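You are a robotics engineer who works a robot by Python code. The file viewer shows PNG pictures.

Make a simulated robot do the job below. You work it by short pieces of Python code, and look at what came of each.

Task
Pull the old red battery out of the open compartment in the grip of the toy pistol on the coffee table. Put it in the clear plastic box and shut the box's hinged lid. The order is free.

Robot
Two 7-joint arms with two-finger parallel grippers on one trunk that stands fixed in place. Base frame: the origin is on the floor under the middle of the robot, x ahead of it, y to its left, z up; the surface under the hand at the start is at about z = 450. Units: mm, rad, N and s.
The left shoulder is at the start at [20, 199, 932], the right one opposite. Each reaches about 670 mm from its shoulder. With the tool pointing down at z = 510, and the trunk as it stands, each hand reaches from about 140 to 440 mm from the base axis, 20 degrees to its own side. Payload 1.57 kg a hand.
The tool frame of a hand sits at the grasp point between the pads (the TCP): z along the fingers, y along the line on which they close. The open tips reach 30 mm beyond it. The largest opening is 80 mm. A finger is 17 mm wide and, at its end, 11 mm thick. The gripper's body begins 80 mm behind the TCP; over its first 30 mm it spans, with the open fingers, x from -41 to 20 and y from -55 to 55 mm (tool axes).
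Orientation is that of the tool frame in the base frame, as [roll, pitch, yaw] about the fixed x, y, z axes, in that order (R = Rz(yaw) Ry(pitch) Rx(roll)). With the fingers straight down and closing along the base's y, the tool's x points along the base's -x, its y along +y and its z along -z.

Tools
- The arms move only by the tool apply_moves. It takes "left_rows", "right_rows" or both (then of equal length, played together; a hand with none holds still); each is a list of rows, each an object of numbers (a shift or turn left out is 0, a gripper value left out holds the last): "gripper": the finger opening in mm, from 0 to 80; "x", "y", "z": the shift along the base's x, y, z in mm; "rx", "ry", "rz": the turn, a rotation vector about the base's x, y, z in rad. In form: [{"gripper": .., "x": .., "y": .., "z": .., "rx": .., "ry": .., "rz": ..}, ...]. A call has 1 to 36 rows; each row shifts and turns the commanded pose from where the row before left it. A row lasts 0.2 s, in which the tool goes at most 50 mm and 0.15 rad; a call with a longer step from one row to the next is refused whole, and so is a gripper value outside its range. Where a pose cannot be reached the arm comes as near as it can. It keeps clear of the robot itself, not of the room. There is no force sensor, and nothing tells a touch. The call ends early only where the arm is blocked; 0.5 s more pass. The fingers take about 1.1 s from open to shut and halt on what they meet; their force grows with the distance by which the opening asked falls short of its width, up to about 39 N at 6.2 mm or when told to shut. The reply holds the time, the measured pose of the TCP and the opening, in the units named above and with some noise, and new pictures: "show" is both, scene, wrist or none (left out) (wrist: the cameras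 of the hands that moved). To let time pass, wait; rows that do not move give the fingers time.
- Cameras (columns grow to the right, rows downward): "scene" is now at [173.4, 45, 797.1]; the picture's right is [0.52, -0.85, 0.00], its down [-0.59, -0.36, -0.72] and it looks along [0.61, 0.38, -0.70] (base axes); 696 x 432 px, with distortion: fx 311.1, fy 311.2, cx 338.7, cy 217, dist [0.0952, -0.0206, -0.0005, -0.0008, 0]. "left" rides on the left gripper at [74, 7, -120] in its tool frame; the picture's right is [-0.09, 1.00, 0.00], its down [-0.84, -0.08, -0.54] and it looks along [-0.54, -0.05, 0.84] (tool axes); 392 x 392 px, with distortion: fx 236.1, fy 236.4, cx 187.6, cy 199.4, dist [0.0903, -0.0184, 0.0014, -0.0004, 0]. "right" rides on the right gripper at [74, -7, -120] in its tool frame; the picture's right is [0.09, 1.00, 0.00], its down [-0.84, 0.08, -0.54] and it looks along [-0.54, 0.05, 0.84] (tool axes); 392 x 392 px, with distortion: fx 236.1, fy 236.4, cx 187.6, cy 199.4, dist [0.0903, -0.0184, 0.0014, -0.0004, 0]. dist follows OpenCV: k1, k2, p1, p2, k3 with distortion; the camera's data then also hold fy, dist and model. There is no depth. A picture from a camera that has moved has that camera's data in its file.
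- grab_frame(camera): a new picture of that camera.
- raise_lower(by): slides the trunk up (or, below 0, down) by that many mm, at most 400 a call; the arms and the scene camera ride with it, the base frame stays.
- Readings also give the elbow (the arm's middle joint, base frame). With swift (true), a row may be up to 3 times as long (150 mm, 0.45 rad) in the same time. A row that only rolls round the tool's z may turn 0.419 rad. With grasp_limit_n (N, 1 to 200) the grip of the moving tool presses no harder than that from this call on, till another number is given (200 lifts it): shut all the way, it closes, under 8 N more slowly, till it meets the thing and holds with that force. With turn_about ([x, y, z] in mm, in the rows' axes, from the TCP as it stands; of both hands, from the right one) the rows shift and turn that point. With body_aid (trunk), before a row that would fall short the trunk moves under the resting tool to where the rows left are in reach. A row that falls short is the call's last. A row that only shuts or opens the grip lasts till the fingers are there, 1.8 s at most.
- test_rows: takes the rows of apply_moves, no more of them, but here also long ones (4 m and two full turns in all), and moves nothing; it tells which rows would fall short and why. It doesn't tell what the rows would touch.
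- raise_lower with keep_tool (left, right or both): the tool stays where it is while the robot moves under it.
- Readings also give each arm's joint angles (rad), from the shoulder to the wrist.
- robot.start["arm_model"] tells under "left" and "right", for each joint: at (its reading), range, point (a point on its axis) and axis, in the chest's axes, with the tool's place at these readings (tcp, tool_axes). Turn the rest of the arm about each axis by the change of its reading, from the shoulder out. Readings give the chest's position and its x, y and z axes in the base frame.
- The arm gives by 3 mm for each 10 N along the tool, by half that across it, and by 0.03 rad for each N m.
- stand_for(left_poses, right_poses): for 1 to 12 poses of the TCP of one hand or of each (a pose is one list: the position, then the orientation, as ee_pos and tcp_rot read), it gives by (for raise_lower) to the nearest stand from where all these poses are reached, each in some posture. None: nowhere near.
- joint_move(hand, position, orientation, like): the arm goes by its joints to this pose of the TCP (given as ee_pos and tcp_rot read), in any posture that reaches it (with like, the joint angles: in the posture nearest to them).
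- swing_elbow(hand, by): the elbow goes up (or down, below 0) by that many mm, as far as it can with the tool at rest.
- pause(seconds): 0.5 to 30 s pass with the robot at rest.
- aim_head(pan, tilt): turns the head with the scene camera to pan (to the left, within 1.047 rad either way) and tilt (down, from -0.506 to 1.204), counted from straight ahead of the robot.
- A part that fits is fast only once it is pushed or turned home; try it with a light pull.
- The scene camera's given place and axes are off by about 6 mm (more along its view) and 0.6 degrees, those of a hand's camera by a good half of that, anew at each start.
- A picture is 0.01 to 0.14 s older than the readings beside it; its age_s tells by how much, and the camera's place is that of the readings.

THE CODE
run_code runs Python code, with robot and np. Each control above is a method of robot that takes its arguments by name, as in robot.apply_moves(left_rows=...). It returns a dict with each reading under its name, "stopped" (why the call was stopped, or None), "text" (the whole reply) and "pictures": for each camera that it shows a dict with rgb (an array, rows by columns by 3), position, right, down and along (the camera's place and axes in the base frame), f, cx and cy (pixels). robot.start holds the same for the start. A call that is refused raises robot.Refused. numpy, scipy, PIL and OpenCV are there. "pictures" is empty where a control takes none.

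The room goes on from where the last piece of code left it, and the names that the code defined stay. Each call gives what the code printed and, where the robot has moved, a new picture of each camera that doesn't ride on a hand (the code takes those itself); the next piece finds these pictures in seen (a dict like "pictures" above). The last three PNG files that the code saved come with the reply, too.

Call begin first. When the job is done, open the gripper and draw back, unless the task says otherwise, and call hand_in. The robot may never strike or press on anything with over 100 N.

Request:
begin()

```text
The code runs in /workdir/runs/start0.
time_s: 0.0
left_ee_pos: [266.1, 285.3, 756.9]
left_tcp_rot: [-3.14, -0.002, -3.142]
left_width: 79.9
left_joint angles: [0.775, 1.171, -0.471, 2.168, 1.52, -2.011, 0.824]
left_elbow: [108.8, 413.0, 874.5]
right_ee_pos: [348.6, 15.8, 781.9]
right_tcp_rot: [3.141, 0.001, -3.141]
right_width: 80.0
right_joint angles: [1.606, 0.04, -1.363, 1.311, -1.592, 1.782, -1.871]
right_elbow: [261.2, -181.2, 947.8]
trunk travel left (down, up): [-307.0, 933.0]
chest position: [-0.6, -0.1, 932.7]
chest axes: [[1.0, 0.0, 0.0], [0.0, 1.0, 0.0], [0.0, 0.0, 1.0]]
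head pan, tilt: [0.55, 0.77]
at 0 s; pictures: scene
```

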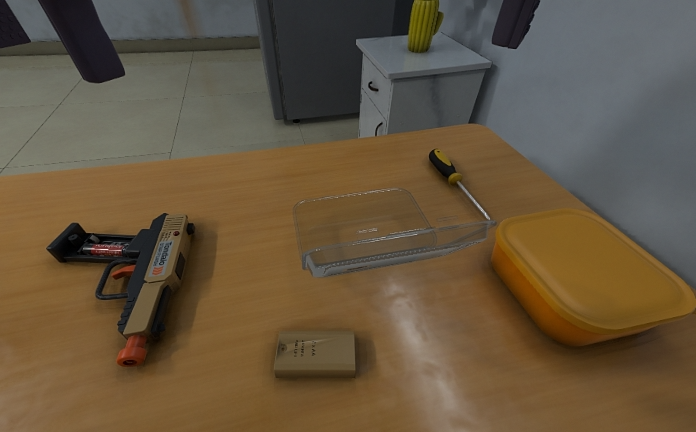

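```python
import cv2, json
from PIL import Image
print(robot.start.keys())
for k,v in robot.start.items():
    if k not in ('pictures',): print(k, v)
def save(p,name,scale=1,crop=None):
    im=p['rgb'] if isinstance(p,dict) else p
    if crop: im=im[crop[1]:crop[3],crop[0]:crop[2]]
    im=cv2.resize(im,None,fx=scale,fy=scale,interpolation=cv2.INTER_CUBIC)
    Image.fromarray(im).save(name)
r=robot.grab_frame(camera='scene')
print(r.keys())
print({k:v for k,v in r['pictures']['scene'].items() if k!='rgb'})
S0=r['pictures']['scene']
save(S0,'s.png',2)
L0=robot.grab_frame(camera='left')['pictures']['left']; save(L0,'l.png',2)
R0=robot.grab_frame(camera='right')['pictures']['right']; save(R0,'r.png',2)
```

```text
dict_keys(['stopped', 'text', 'time_s', 'left_ee_pos', 'left_tcp_rot', 'left_width', 'left_joint angles', 'left_elbow', 'right_ee_pos', 'right_tcp_rot', 'right_width', 'right_joint angles', 'right_elbow', 'trunk travel left (down, up)', 'chest position', 'chest axes', 'head pan, tilt', 'pictures', 'arm_model'])
stopped None
text time_s: 0.0
left_ee_pos: [266.1, 285.3, 756.9]
left_tcp_rot: [-3.14, -0.002, -3.142]
left_width: 79.9
left_joint angles: [0.775, 1.171, -0.471, 2.168, 1.52, -2.011, 0.824]
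left_elbow: [108.8, 413.0, 874.5]
right_ee_pos: [348.6, 15.8, 781.9]
right_tcp_rot: [3.141, 0.001, -3.141]
right_width: 80.0
right_joint angles: [1.606, 0.04, -1.363, 1.311, -1.592, 1.782, -1.871]
right_elbow: [261.2, -181.2, 947.8]
trunk travel left (down, up): [-307.0, 933.0]
chest position: [-0.6, -0.1, 932.7]
chest axes: [[1.0, 0.0, 0.0], [0.0, 1.0, 0.0], [0.0, 0.0, 1.0]]
head pan, tilt: [0.55, 0.77]
time_s 0.0
left_ee_pos [266.1, 285.3, 756.9]
left_tcp_rot [-3.14, -0.002, -3.142]
left_width 79.9
left_joint angles [0.775, 1.171, -0.471, 2.168, 1.52, -2.011, 0.824]
left_elbow [108.8, 413.0, 874.5]
right_ee_pos [348.6, 15.8, 781.9]
right_tcp_rot [3.141, 0.001, -3.141]
right_width 80.0
right_joint angles [1.606, 0.04, -1.363, 1.311, -1.592, 1.782, -1.871]
right_elbow [261.2, -181.2, 947.8]
trunk travel left (down, up) [-307.0, 933.0]
chest position [-0.6, -0.1, 932.7]
chest axes [[1.0, 0.0, 0.0], [0.0, 1.0, 0.0], [0.0, 0.0, 1.0]]
head pan, tilt [0.55, 0.77]
arm_model {'left': {'at': [0.7751, 1.17146, -0.47072, 2.16857, 1.51948, -2.0101, 0.82449], 'range': [[-1.15192, 2.96706], [-0.40143, 2.56563], [-2.56563, 2.56563], [0.03491, 2.51327], [-2.86234, 2.86234], [-2.00713, 2.00713], [-3.00197, 3.00197]], 'point': [[20.0, 137.8, 0.0], [20.0, 198.9, 0.0], [39.5, 265.1, -19.9], [109.4, 414.7, -57.9], [172.5, 385.1, -29.1], [264.8, 285.4, 34.7], [264.8, 285.4, -20.3]], 'axis': [[0.0, -1.0, 0.0], [0.7143, 0.0, 0.6998], [-0.2721, -0.9213, 0.2777], [0.2507, -0.3465, -0.9039], [-0.6148, 0.6643, -0.4251], [-0.7339, -0.6792, 0.0001], [0.0002, -0.0001, 1.0]], 'slides': [False, False, False, False, False, False, False], 'tcp': [264.7, 285.4, -175.3], 'tool_axes': [[-1.0, -0.0005, 0.0002], [-0.0005, 1.0, 0.0001], [-0.0002, 0.0001, -1.0]]}, 'right': {'at': [1.60518, 0.04032, -1.36258, 1.31022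, -1.59157, 1.78198, -1.87012], 'range': [[-1.15192, 2.96706], [-0.40143, 2.56563], [-2.56563, 2.56563], [0.03491, 2.51327], [-2.86234, 2.86234], [-2.00713, 2.00713], [-3.00197, 3.00197]], 'point': [[20.0, -137.8, 0.0], [20.0, -198.9, 0.0], [91.7, -201.8, 2.5], [259.7, -183.0, 13.7], [305.2, -124.6, 28.0], [348.5, 15.7, 59.4], [348.5, 15.7, 4.4]], 'axis': [[0.0, -1.0, 0.0], [0.0344, 0.0, -0.9994], [0.9986, -0.0404, 0.0344], [-0.042, -0.2065, 0.9775], [0.2885, 0.9342, 0.2098], [-0.9555, 0.2951, 0.0001], [0.0, 0.0002, -1.0]], 'slides': [False, False, False, False, False, False, False], 'tcp': [348.5, 15.7, -150.6], 'tool_axes': [[-1.0, 0.0001, 0.0], [0.0001, 1.0, 0.0002], [0.0, 0.0002, -1.0]]}}
dict_keys(['stopped', 'text', 'taken', 'pictures'])
{'position': array([173.4,  45. , 797.1]), 'right': array([ 0.522, -0.853,  0.   ]), 'down': array([-0.5934, -0.3631, -0.7184]), 'along': array([ 0.6128,  0.375 , -0.6956]), 'f': 311.1, 'cx': 338.7, 'cy': 217.0, 'fy': 311.2, 'dist': array([ 0.0952, -0.0206, -0.0005, -0.0008,  0.    ]), 'model': 'radial', 'age_s': 0.132}
at 0 s; pictures: s.png, l.png, r.png
```

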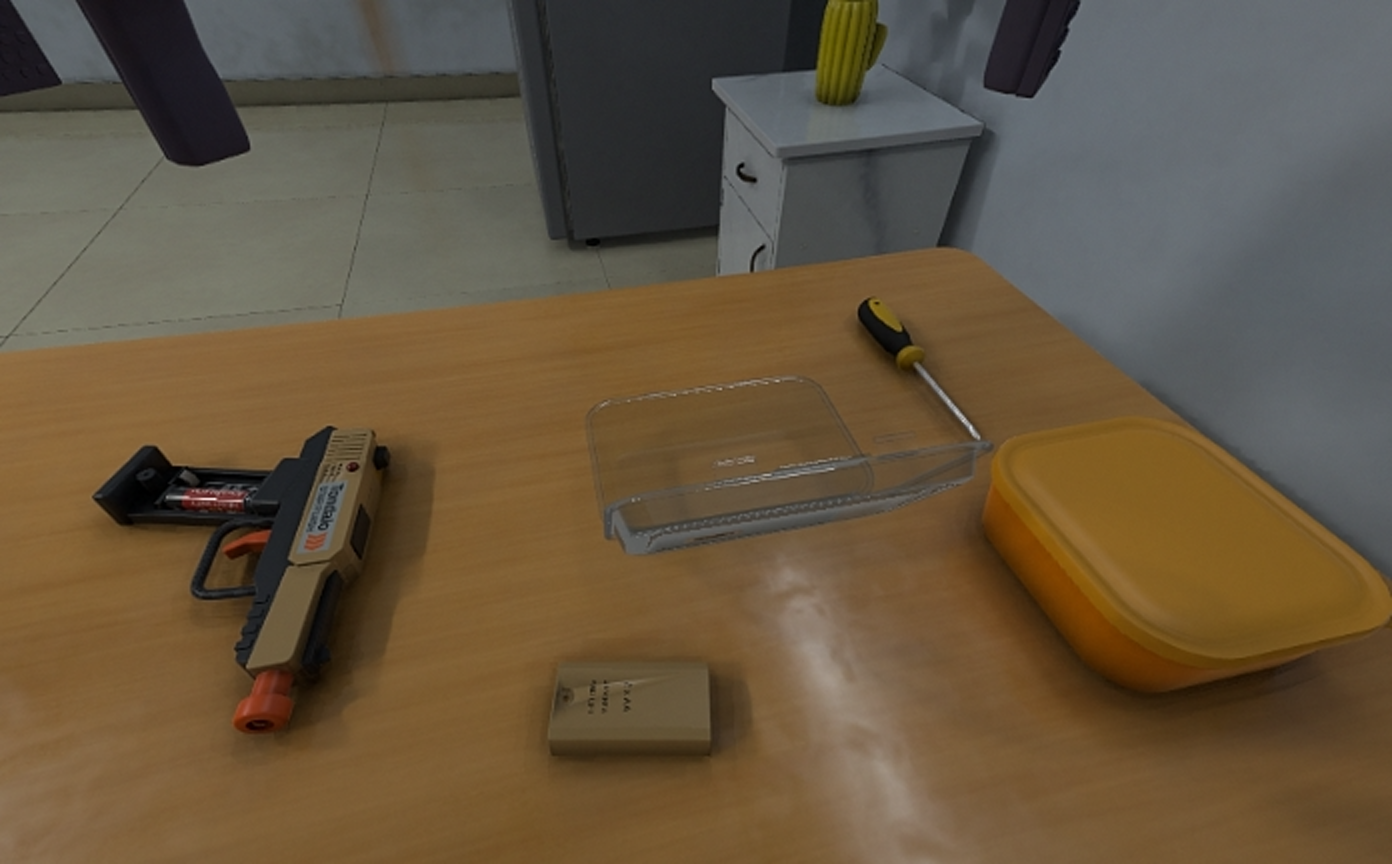

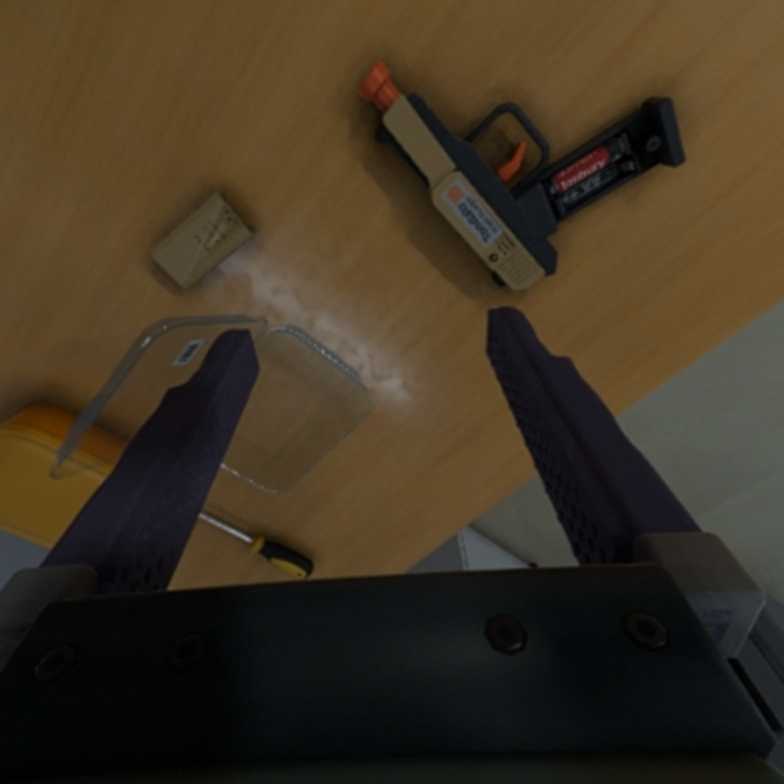

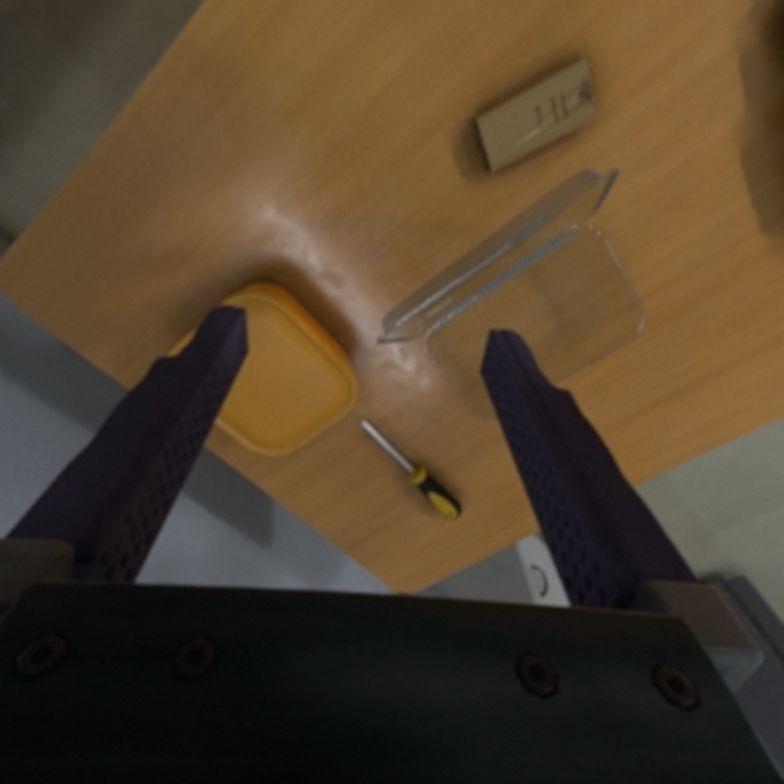

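```python
from scipy.spatial.transform import Rotation as Rot
def K(p): return np.array([[p['f'],0,p['cx']],[0,p.get('fy',p['f']),p['cy']],[0,0,1.]])
def ray(p,u,v):
    n=cv2.undistortPoints(np.array([[[u,v]]],float),K(p),np.array(p['dist'],float))[0,0]
    d=n[0]*np.array(p['right'])+n[1]*np.array(p['down'])+np.array(p['along'])
    return np.array(p['position'],float), d/np.linalg.norm(d)
def onz(p,u,v,z):
    o,d=ray(p,u,v); return o+d*(z-o[2])/d[2]
def proj(p,X):
    X=np.atleast_2d(np.array(X,float))-np.array(p['position'])
    c=np.stack([X@np.array(p['right']),X@np.array(p['down']),X@np.array(p['along'])],1)
    return cv2.projectPoints(c,np.zeros(3),np.zeros(3),K(p),np.array(p['dist'],float))[0][:,0]
def tri(obs):
    A=np.zeros((3,3));b=np.zeros(3);rs=[]
    for p,u,v in obs:
        o,d=ray(p,u,v);M=np.eye(3)-np.outer(d,d);A+=M;b+=M@o;rs.append((o,M))
    X=np.linalg.solve(A,b)
    return X.round(1),[round(float(np.linalg.norm(M@(X-o))),1) for o,M in rs]
np.set_printoptions(suppress=True,precision=3,linewidth=160)
print(L0['position'],R0['position'])
print('batt',tri([(S0,207/2,499/2),(L0,581/2,170/2)]))
print('muzzle',tri([(S0,262/2,715/2),(L0,372/2,75/2)]))
print('screw',tri([(S0,147/2,475/2),(L0,654/2,144/2)]))
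print('red led',tri([(S0,353/2,467/2),(L0,495/2,257/2)]))
print('sd yellow',tri([(S0,910/2,357/2),(L0,258/2,545/2),(R0,420/2,476/2)]))
print('cover', tri([(S0,565/2,694/2),(R0,587/2,92/2)]))
print('lid corner R', tri([(S0,990/2,445/2),(L0,55/2,475/2),(R0,381/2,340/2)]))
print('lid corner L', tri([(S0,628/2,552/2),(R0,615/2,172/2)]))
for n,(u,v) in dict(bl=(590,410),br=(812,378),hr=(872,480),hl=(606,530)).items(): print(n,onz(S0,u/2,v/2,480))
save(S0,'s.png',5,(280,170,510,290))
save(L0,'l.png',6,(230,30,360,150))
save(R0,'r.png',6,(180,70,340,220))
```

```text
[192.3 291.4 876. ] [275.5   8.8 902.1]
batt (array([252.4, 437.7, 482. ]), [6.5, 6.5])
muzzle (array([184.3, 289.6, 473.9]), [2.7, 2.7])
screw (array([243.1, 484.1, 484.9]), [4.8, 4.8])
red led (array([310. , 377.3, 489.4]), [3.6, 3.6])
sd yellow (array([660.2, 100.4, 464.6]), [4.5, 2.5, 2.4])
cover (array([267.4, 171.7, 460.3]), [1.4, 1.4])
lid corner R (array([419.8,  27.9, 595.3]), [2.6, 2.0, 2.6])
lid corner L (array([308.7, 161.1, 555.3]), [6.7, 6.7])
bl [440.419 286.397 480.   ]
br [564.349 157.429 480.   ]
hr [483.254  80.546 480.   ]
hl [355.116 208.934 480.   ]
at 0 s; pictures: s.png, l.png, r.png
```

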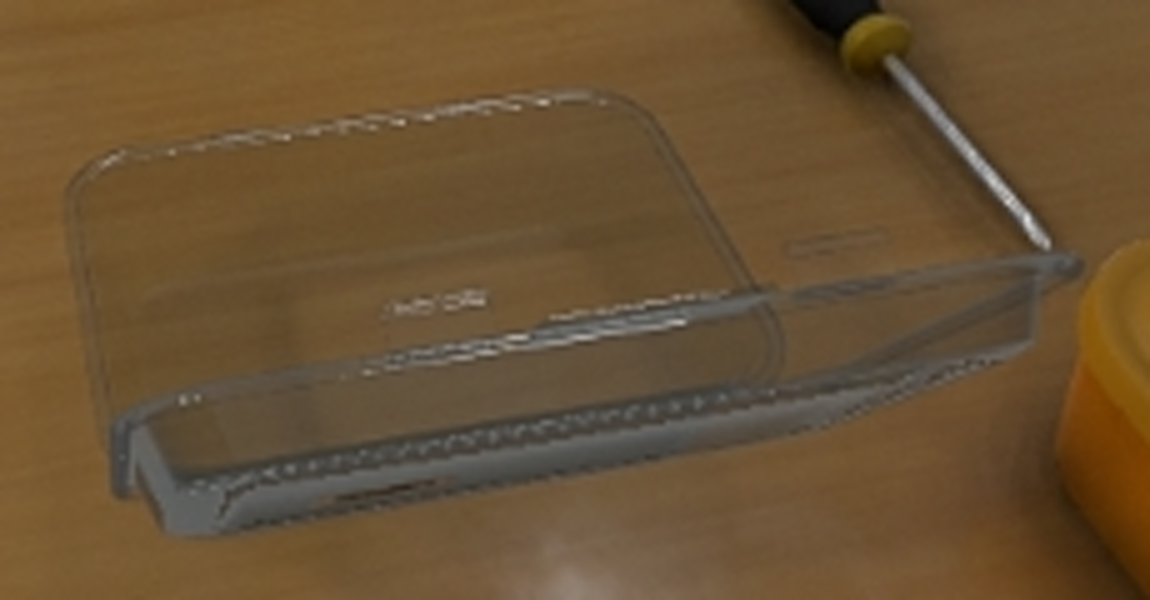

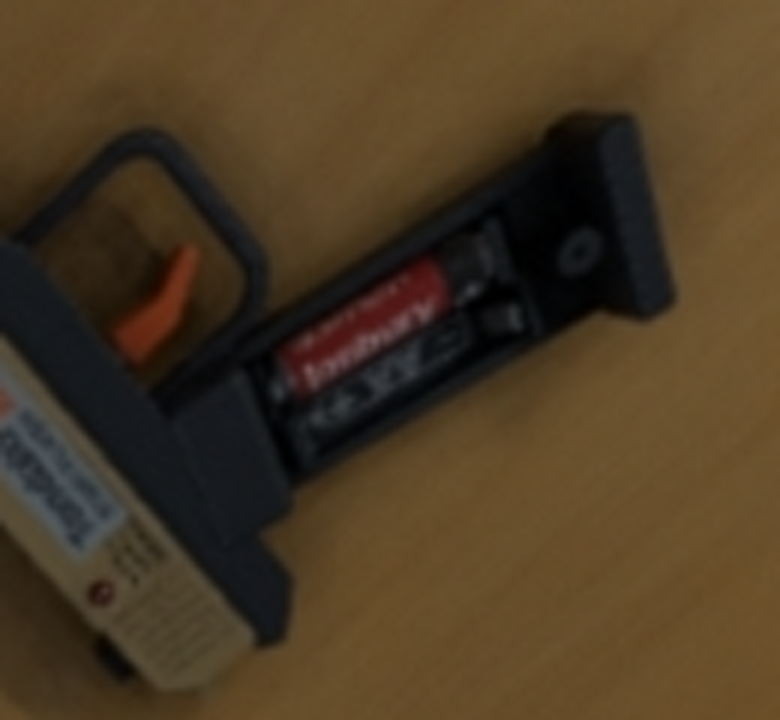

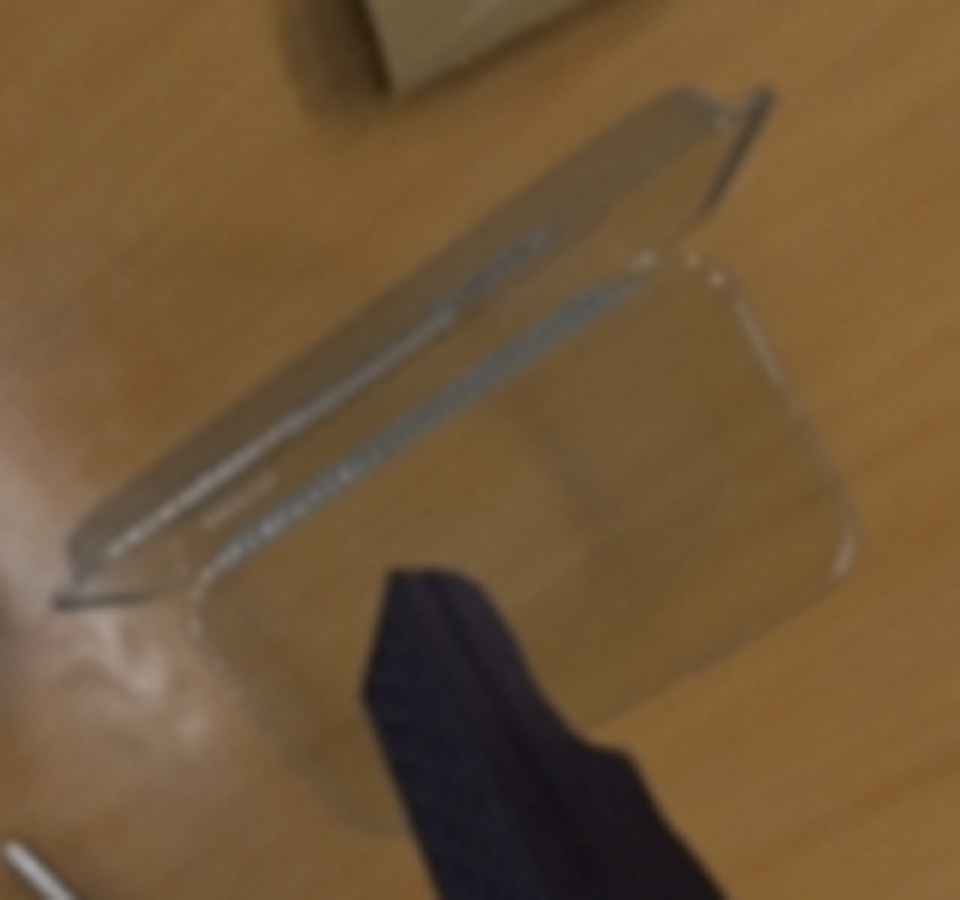

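```python
a=onz(L0,230+285/6,30+375/6,475); b=onz(L0,230+490/6,30+255/6,475); print(a,b,np.linalg.norm(a-b),np.degrees(np.arctan2(*(b-a)[[1,0]])))
state={k:robot.start[k] for k in robot.start if k not in('pictures','arm_model','text')}
def upd(r):
    for k,v in r.items():
        if k not in('pictures','text'): state[k]=v
    return r
def pose(h): return np.array(state[h+'_ee_pos'],float), Rot.from_euler('xyz',state[h+'_tcp_rot'])
RD=Rot.from_matrix(np.diag([-1,1,-1.]))
def Rdown(yaw): return Rot.from_euler('z',yaw,degrees=True)*RD
def mkrows(p0,R0_,p1,R1,step=30,rstep=0.12,grip=None,n=None):
    d=np.array(p1,float)-p0; rv=(R1*R0_.inv()).as_rotvec()
    n=n or int(max(1,np.ceil(np.linalg.norm(d)/step),np.ceil(np.linalg.norm(rv)/rstep)))
    row=dict(x=d[0]/n,y=d[1]/n,z=d[2]/n,rx=rv[0]/n,ry=rv[1]/n,rz=rv[2]/n)
    row={k:float(v) for k,v in row.items()}
    if grip is not None: row['gripper']=float(grip)
    return [dict(row) for _ in range(n)]
def rep(h):
    p,R=pose(h); print(h,p,'rpy',state[h+'_tcp_rot'],'w',state[h+'_width'],'q',state[h+'_joint angles'],'elb',state[h+'_elbow'],'chest z',state['chest position'][2],'stopped',state.get('stopped'))
def goto(h,p1,R1=None,step=30,rstep=0.12,grip=None,test=False,**kw):
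    p0,R0_=pose(h); R1=R1 if R1 is not None else R0_
    rows=mkrows(p0,R0_,p1,R1,step,rstep,grip)
    if test:
        print(robot.test_rows(**{h+'_rows':rows[:36]})['text']); return
    for i in range(0,len(rows),36):
        r=upd(robot.apply_moves(**{h+'_rows':rows[i:i+36]},**kw))
        if r['stopped']: print(r['text']); break
    rep(h); return r
def grab(c): return robot.grab_frame(camera=c)['pictures'][c]
goto('left',[252,438,570],Rdown(-65),test=True)
```

```text
[268.33  422.463 475.   ] [247.311 467.569 475.   ] 49.76323511802942 114.98490771038264
every row is in reach
at 0 s; pictures: scene
```

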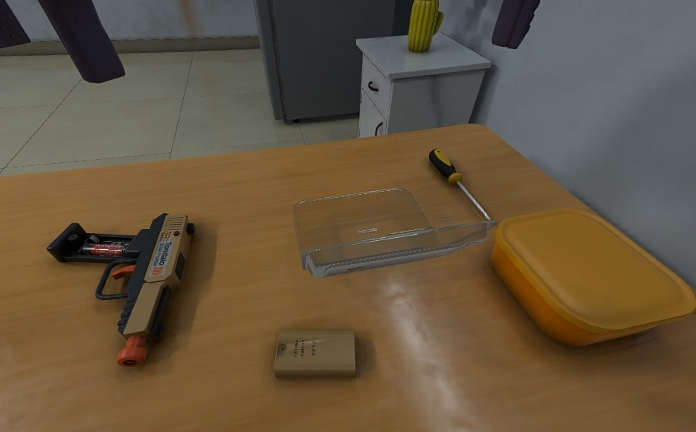

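```python
goto('left',[256,443,570],Rdown(-65))
L1=grab('left'); save(L1,'l.png',3)
print(L1['position'])
```

```text
left [254.8 443.  571.2] rpy [3.138, 0.002, 2.009] w 79.9 q [0.264, 1.381, -0.702, 1.504, 1.401, -1.129, -1.07] elb [56.1, 429.2, 877.6] chest z 932.7 stopped None
[231.5 512.5 691.1]
at 3 s; pictures: scene, l.png
```

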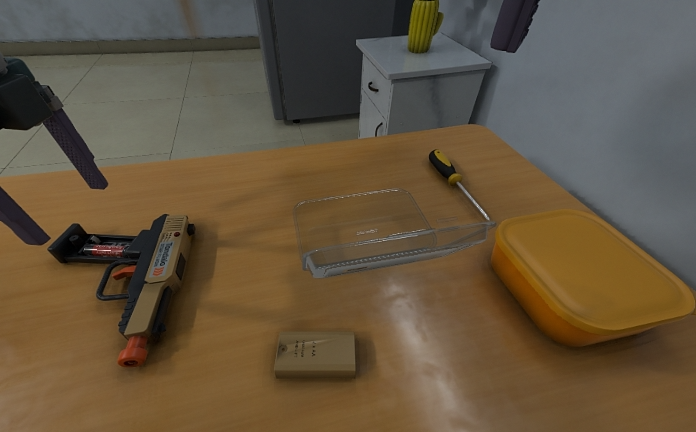

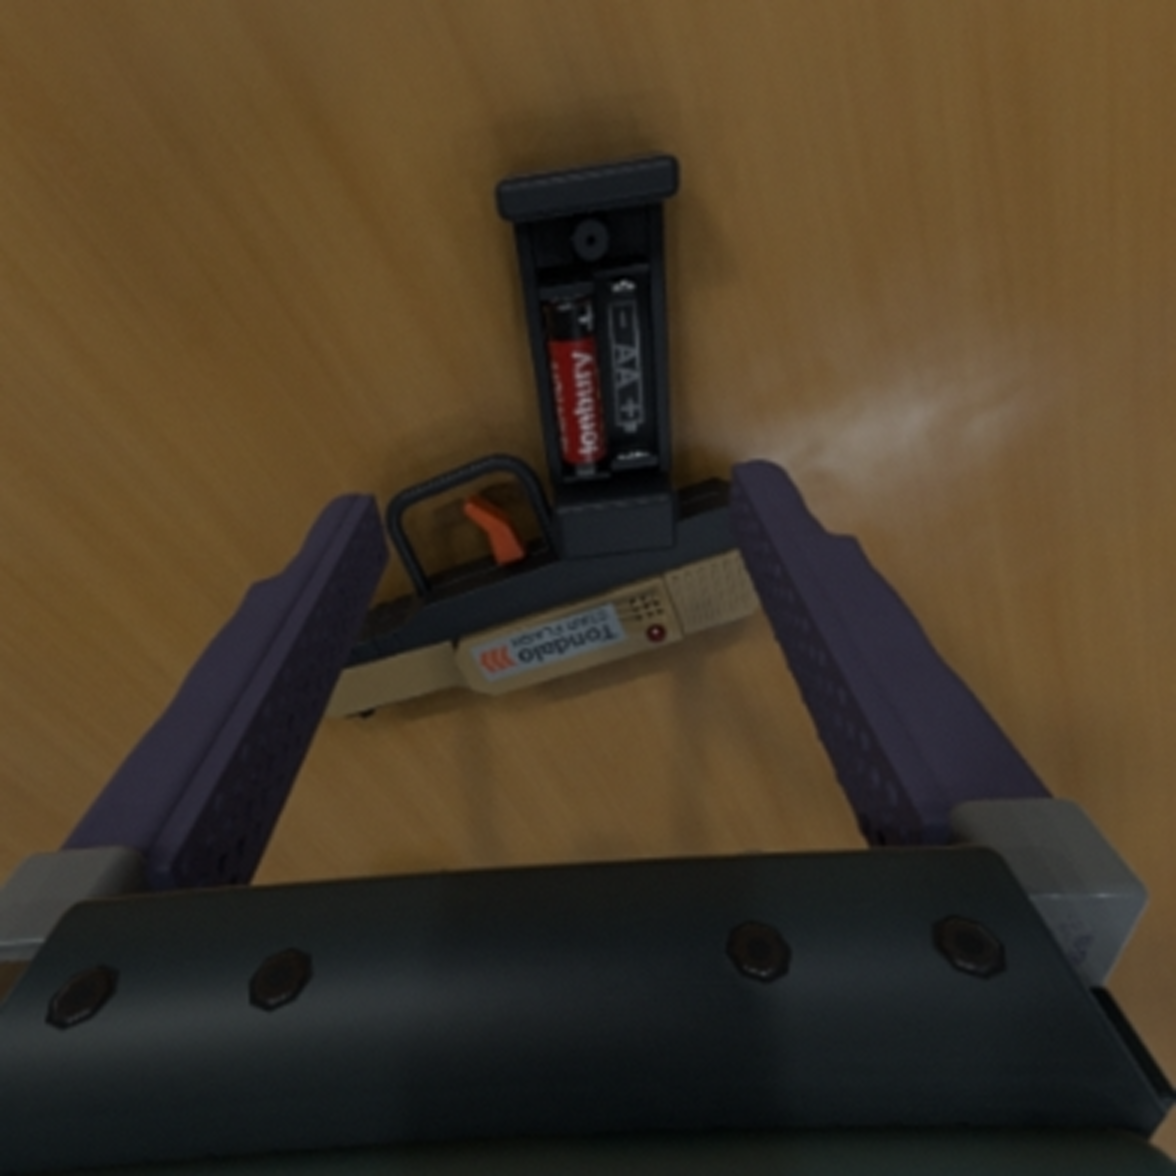

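```python
def grabn(c,n=4):
    ps=[grab(c) for _ in range(n)]
    p=dict(ps[-1]); p['rgb']=np.mean([q['rgb'].astype(float) for q in ps],0).round().astype(np.uint8)
    for k in('position','right','down','along'): p[k]=np.mean([q[k] for q in ps],0)
    return p
def gam(p,g=0.6):
    im=p['rgb'] if isinstance(p,dict) else p
    return (255*(im/255.)**g).astype(np.uint8)
def crop(p,X,half,name,scale=8,g=0.6):
    u,v=proj(p,X)[0].round().astype(int)
    H,W=p['rgb'].shape[:2]
    c=(max(0,u-half),max(0,v-half),min(W,u+half),min(H,v+half))
    save(gam(p,g),name,scale,c); print(name,'origin',c[:2],'scale',scale)
    return c
L1=grabn('left')
B=np.array([256,443,475.])
ax=np.array([np.cos(np.radians(115)),np.sin(np.radians(115)),0]); ay=np.array([ax[1],-ax[0],0])
goto('left',B+[0,0,55]-ax*10,Rdown(-65))
L2=grabn('left'); crop(L2,B,65,'a.png')
Rt=Rot.from_rotvec(ax*np.radians(30))*Rdown(-65)
print(Rt.apply([0,0,1]))
goto('left',B+[0,0,70]+ay*30,Rt,test=True)
Rt=Rot.from_rotvec(ax*np.radians(-35))*Rdown(-65)
goto('left',B+[0,0,70]-ay*30,Rt,test=True)
```

```text
left [261.7 433.6 528.8] rpy [-3.14, -0.003, 2.004] w 79.9 q [0.29, 1.22, -0.735, 1.374, 1.292, -1.107, -1.089] elb [67.2, 417.0, 848.7] chest z 932.7 stopped None
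a.png origin (np.int64(120), np.int64(77)) scale 8
[-0.453 -0.211 -0.866]
left hand would fall short: row 4, 5 (row 4: the arm is stretched; short by 7.0 mm and 0.087 rad; no clear posture reaches the last pose from here; it does with the tool turned by [0.454, -0.192, -0.192] rad about the base axes; with body_aid the robot looks for a place from which the rows are in reach)
every row is in reach
at 4 s; pictures: scene, a.png
```

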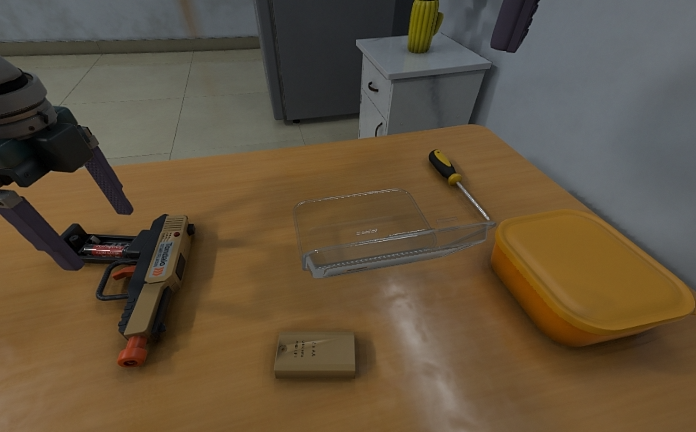

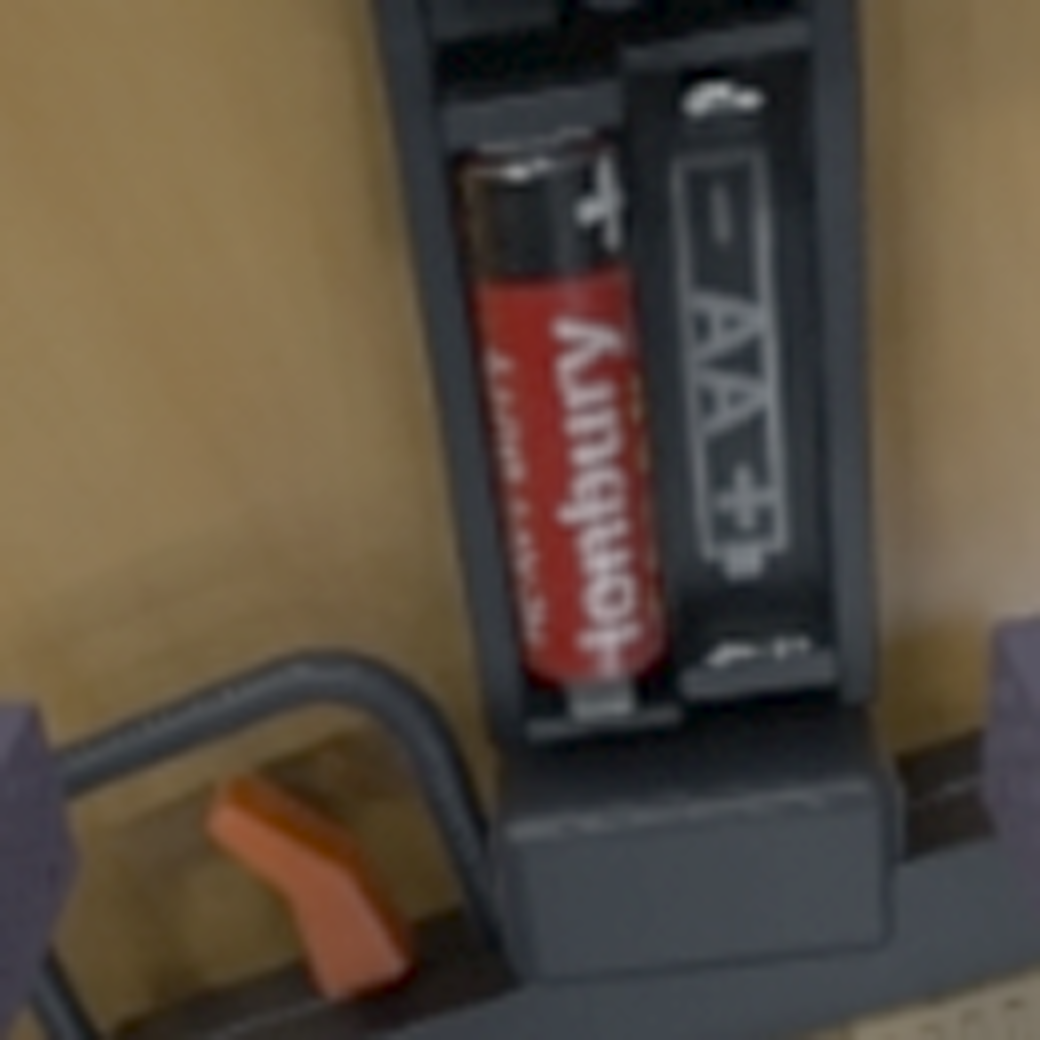

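```python
print('table edge',onz(R0,0,137,450),onz(R0,100,0,450),onz(R0,203,296,450))
goto('left',B+[0,0,75],Rdown(-65))
goto('left',B+[0,0,65]-ay*10,Rdown(25))
L3=grabn('left'); crop(L3,B,65,'a.png')
Rt=Rot.from_rotvec(ax*np.radians(-25))*Rdown(25)
print(Rt.apply([0,0,1]))
goto('left',B+[0,0,40]-ay*70,Rt,test=True)
```

```text
table edge [ 459.773 -325.446  450.   ] [ 240.994 -119.38   450.   ] [907.364 114.555 450.   ]
left [253.9 442.7 550.5] rpy [3.141, -0.003, 2.004] w 79.9 q [0.258, 1.309, -0.712, 1.436, 1.354, -1.107, -1.096] elb [57.0, 426.3, 864.1] chest z 932.7 stopped None
left [249.3 439.8 538. ] rpy [3.141, 0.01, -2.698] w 79.9 q [0.159, 1.29, -0.637, 1.452, 1.312, -1.08, 0.503] elb [54.8, 425.2, 854.6] chest z 932.7 stopped None
a.png origin (np.int64(124), np.int64(98)) scale 8
[ 0.383  0.179 -0.906]
every row is in reach
at 7 s; pictures: scene, a.png
```

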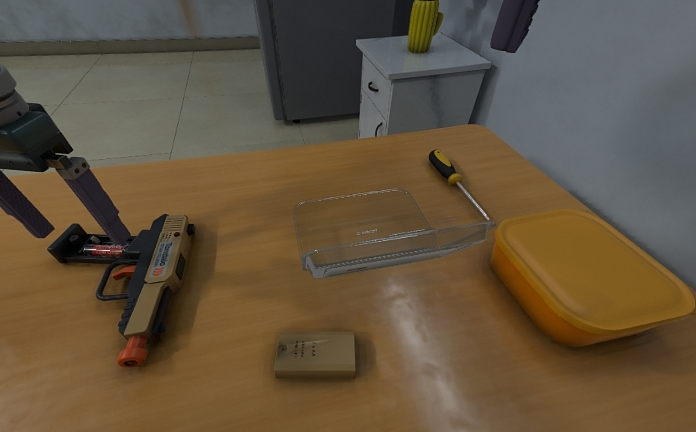

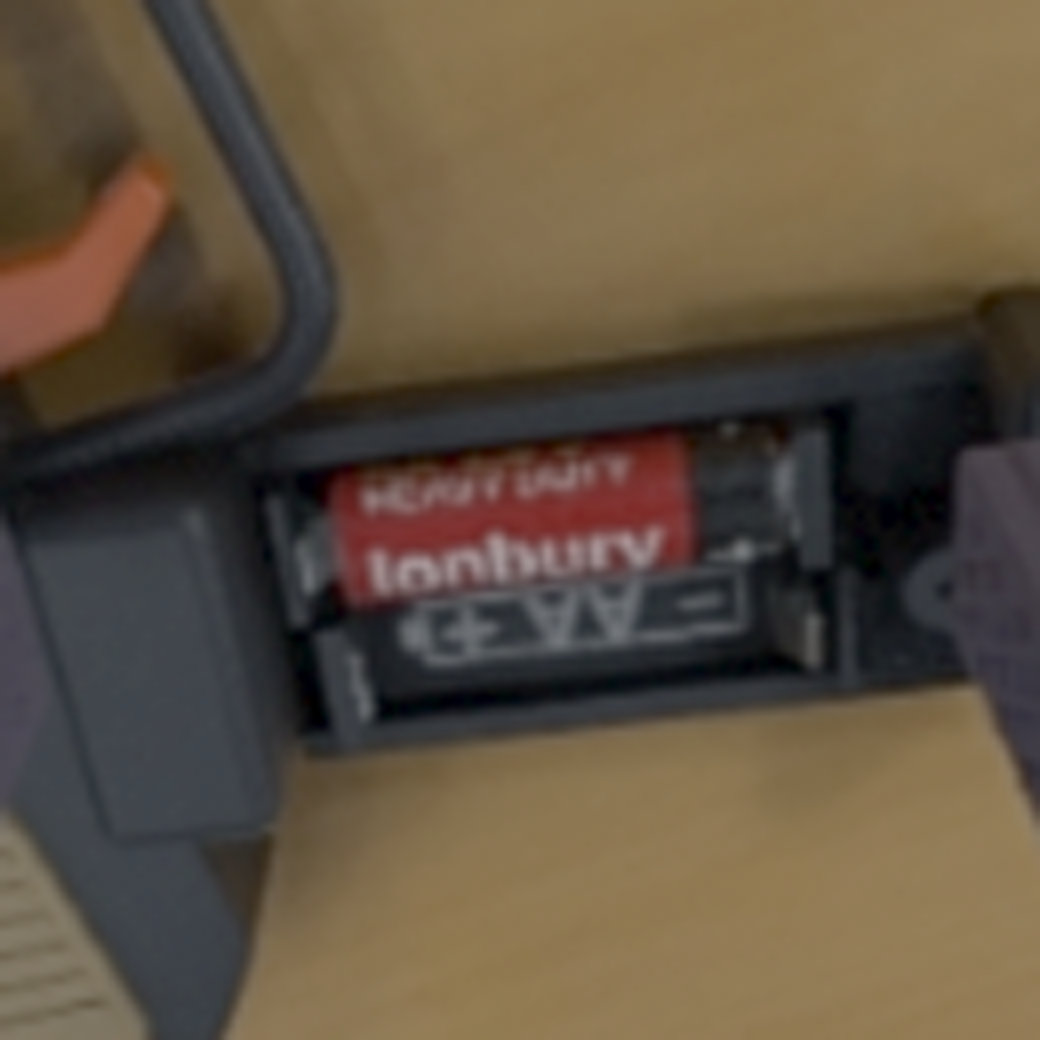

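```python
goto('left',B+[0,0,52]-ay*45,Rt)
L4=grabn('left'); crop(L4,B,65,'a.png'); save(gam(L4),'l.png',2)
print(L4['position'])
```

```text
left [211.7 423.  526.2] rpy [-3.136, 0.432, -2.706] w 79.9 q [-0.311, 1.573, -0.78, 1.92, 0.159, -0.529, 1.819] elb [35.7, 438.5, 910.1] chest z 932.7 stopped None
a.png origin (np.int64(126), np.int64(110)) scale 8
[103.9 379.9 604.5]
at 9 s; pictures: scene, a.png, l.png
```

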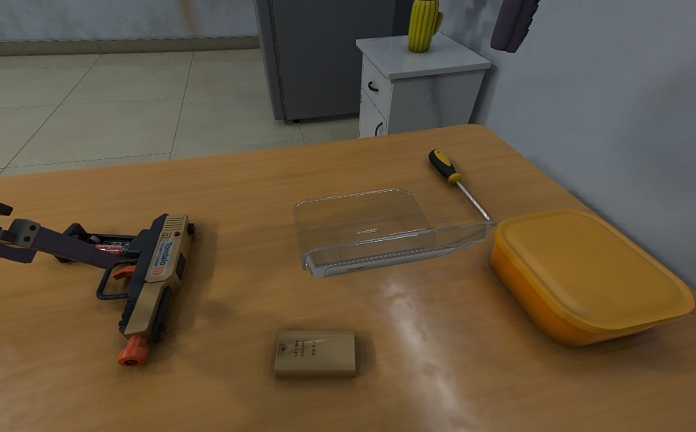

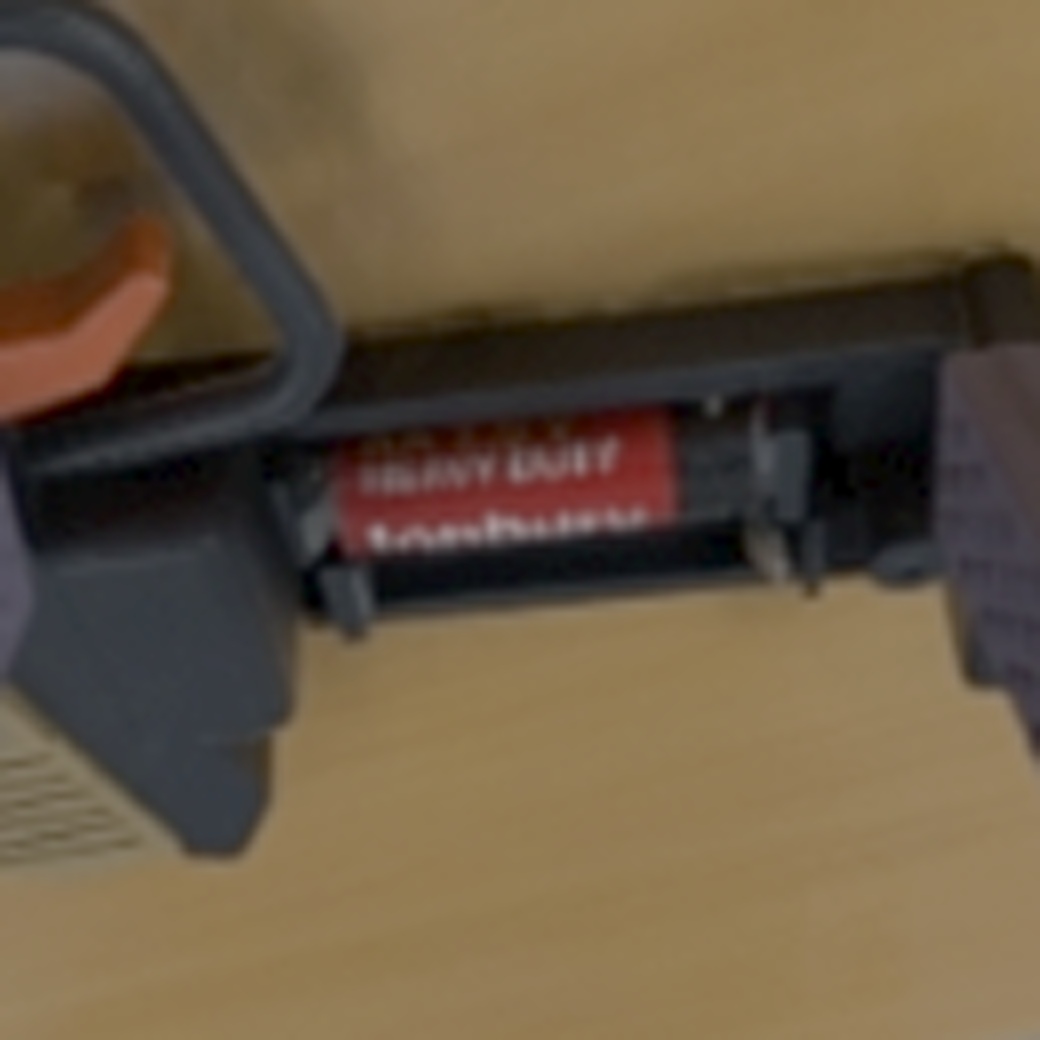

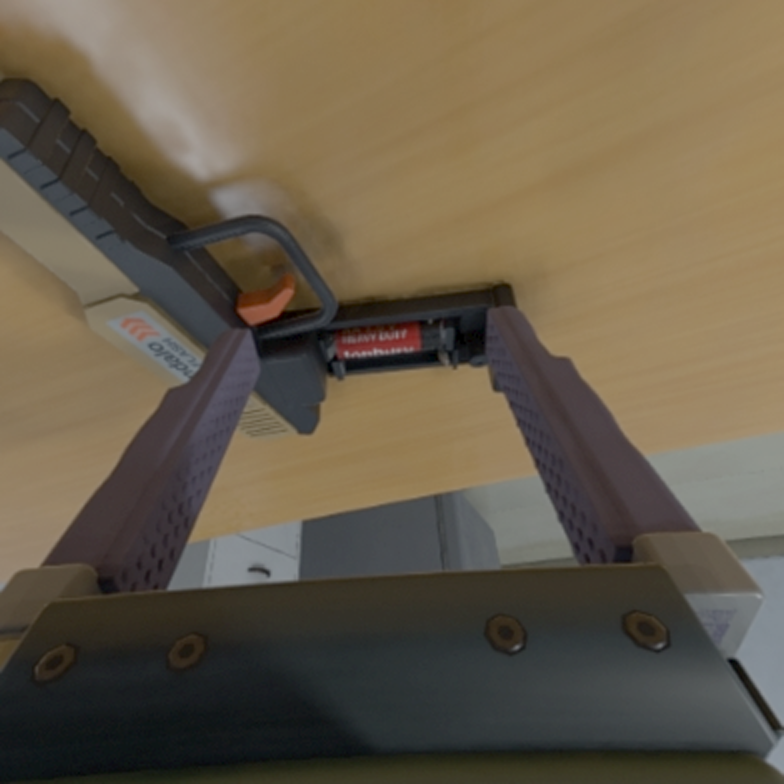

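```python
goto('left',B+[0,0,80]-ay*10,Rdown(25))
goto('left',B+[0,0,65]+ax*15,Rdown(115))
L5=grabn('left'); crop(L5,B,65,'a.png')
goto('left',B+[0,0,90]-ax*50,Rdown(20))
L6=grabn('left')
goto('left',B+[0,0,90]-ax*50,Rdown(-65))
L7=grabn('left'); crop(L7,B,65,'b.png')
goto('left',B+[0,0,65]+ay*10,Rdown(-155))
L8=grabn('left'); crop(L8,B,65,'c.png')
```

```text
left [249.3 439.  555.4] rpy [3.141, 0.004, -2.703] w 79.9 q [0.105, 1.328, -0.55, 1.511, 1.328, -1.126, 0.515] elb [49.6, 428.1, 865.4] chest z 932.7 stopped None
left [247.8 457.9 540.3] rpy [3.137, -0.003, -1.137] w 79.9 q [0.082, 1.227, -0.445, 1.356, 1.29, -1.171, 1.937] elb [50.5, 417.2, 846.4] chest z 932.7 stopped None
a.png origin (np.int64(118), np.int64(71)) scale 8
left [280.2 394.8 566.6] rpy [3.141, 0.001, -2.8] w 79.9 q [0.278, 1.204, -0.588, 1.58, 1.201, -1.302, 0.559] elb [68.0, 415.6, 845.0] chest z 932.7 stopped None
left [276.1 399.  565.3] rpy [-3.141, 0.002, 2.009] w 79.9 q [0.33, 1.246, -0.688, 1.571, 1.25, -1.248, -0.918] elb [69.4, 419.7, 851.8] chest z 932.7 stopped None
b.png origin (np.int64(118), np.int64(16)) scale 8
left [264.4 445.  539.3] rpy [3.141, -0.001, 0.44] w 79.9 q [0.337, 1.248, -0.768, 1.346, 1.34, -1.112, -2.698] elb [69.8, 417.6, 852.4] chest z 932.7 stopped None
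c.png origin (np.int64(120), np.int64(99)) scale 8
at 22 s; pictures: scene, a.png, b.png, c.png
```

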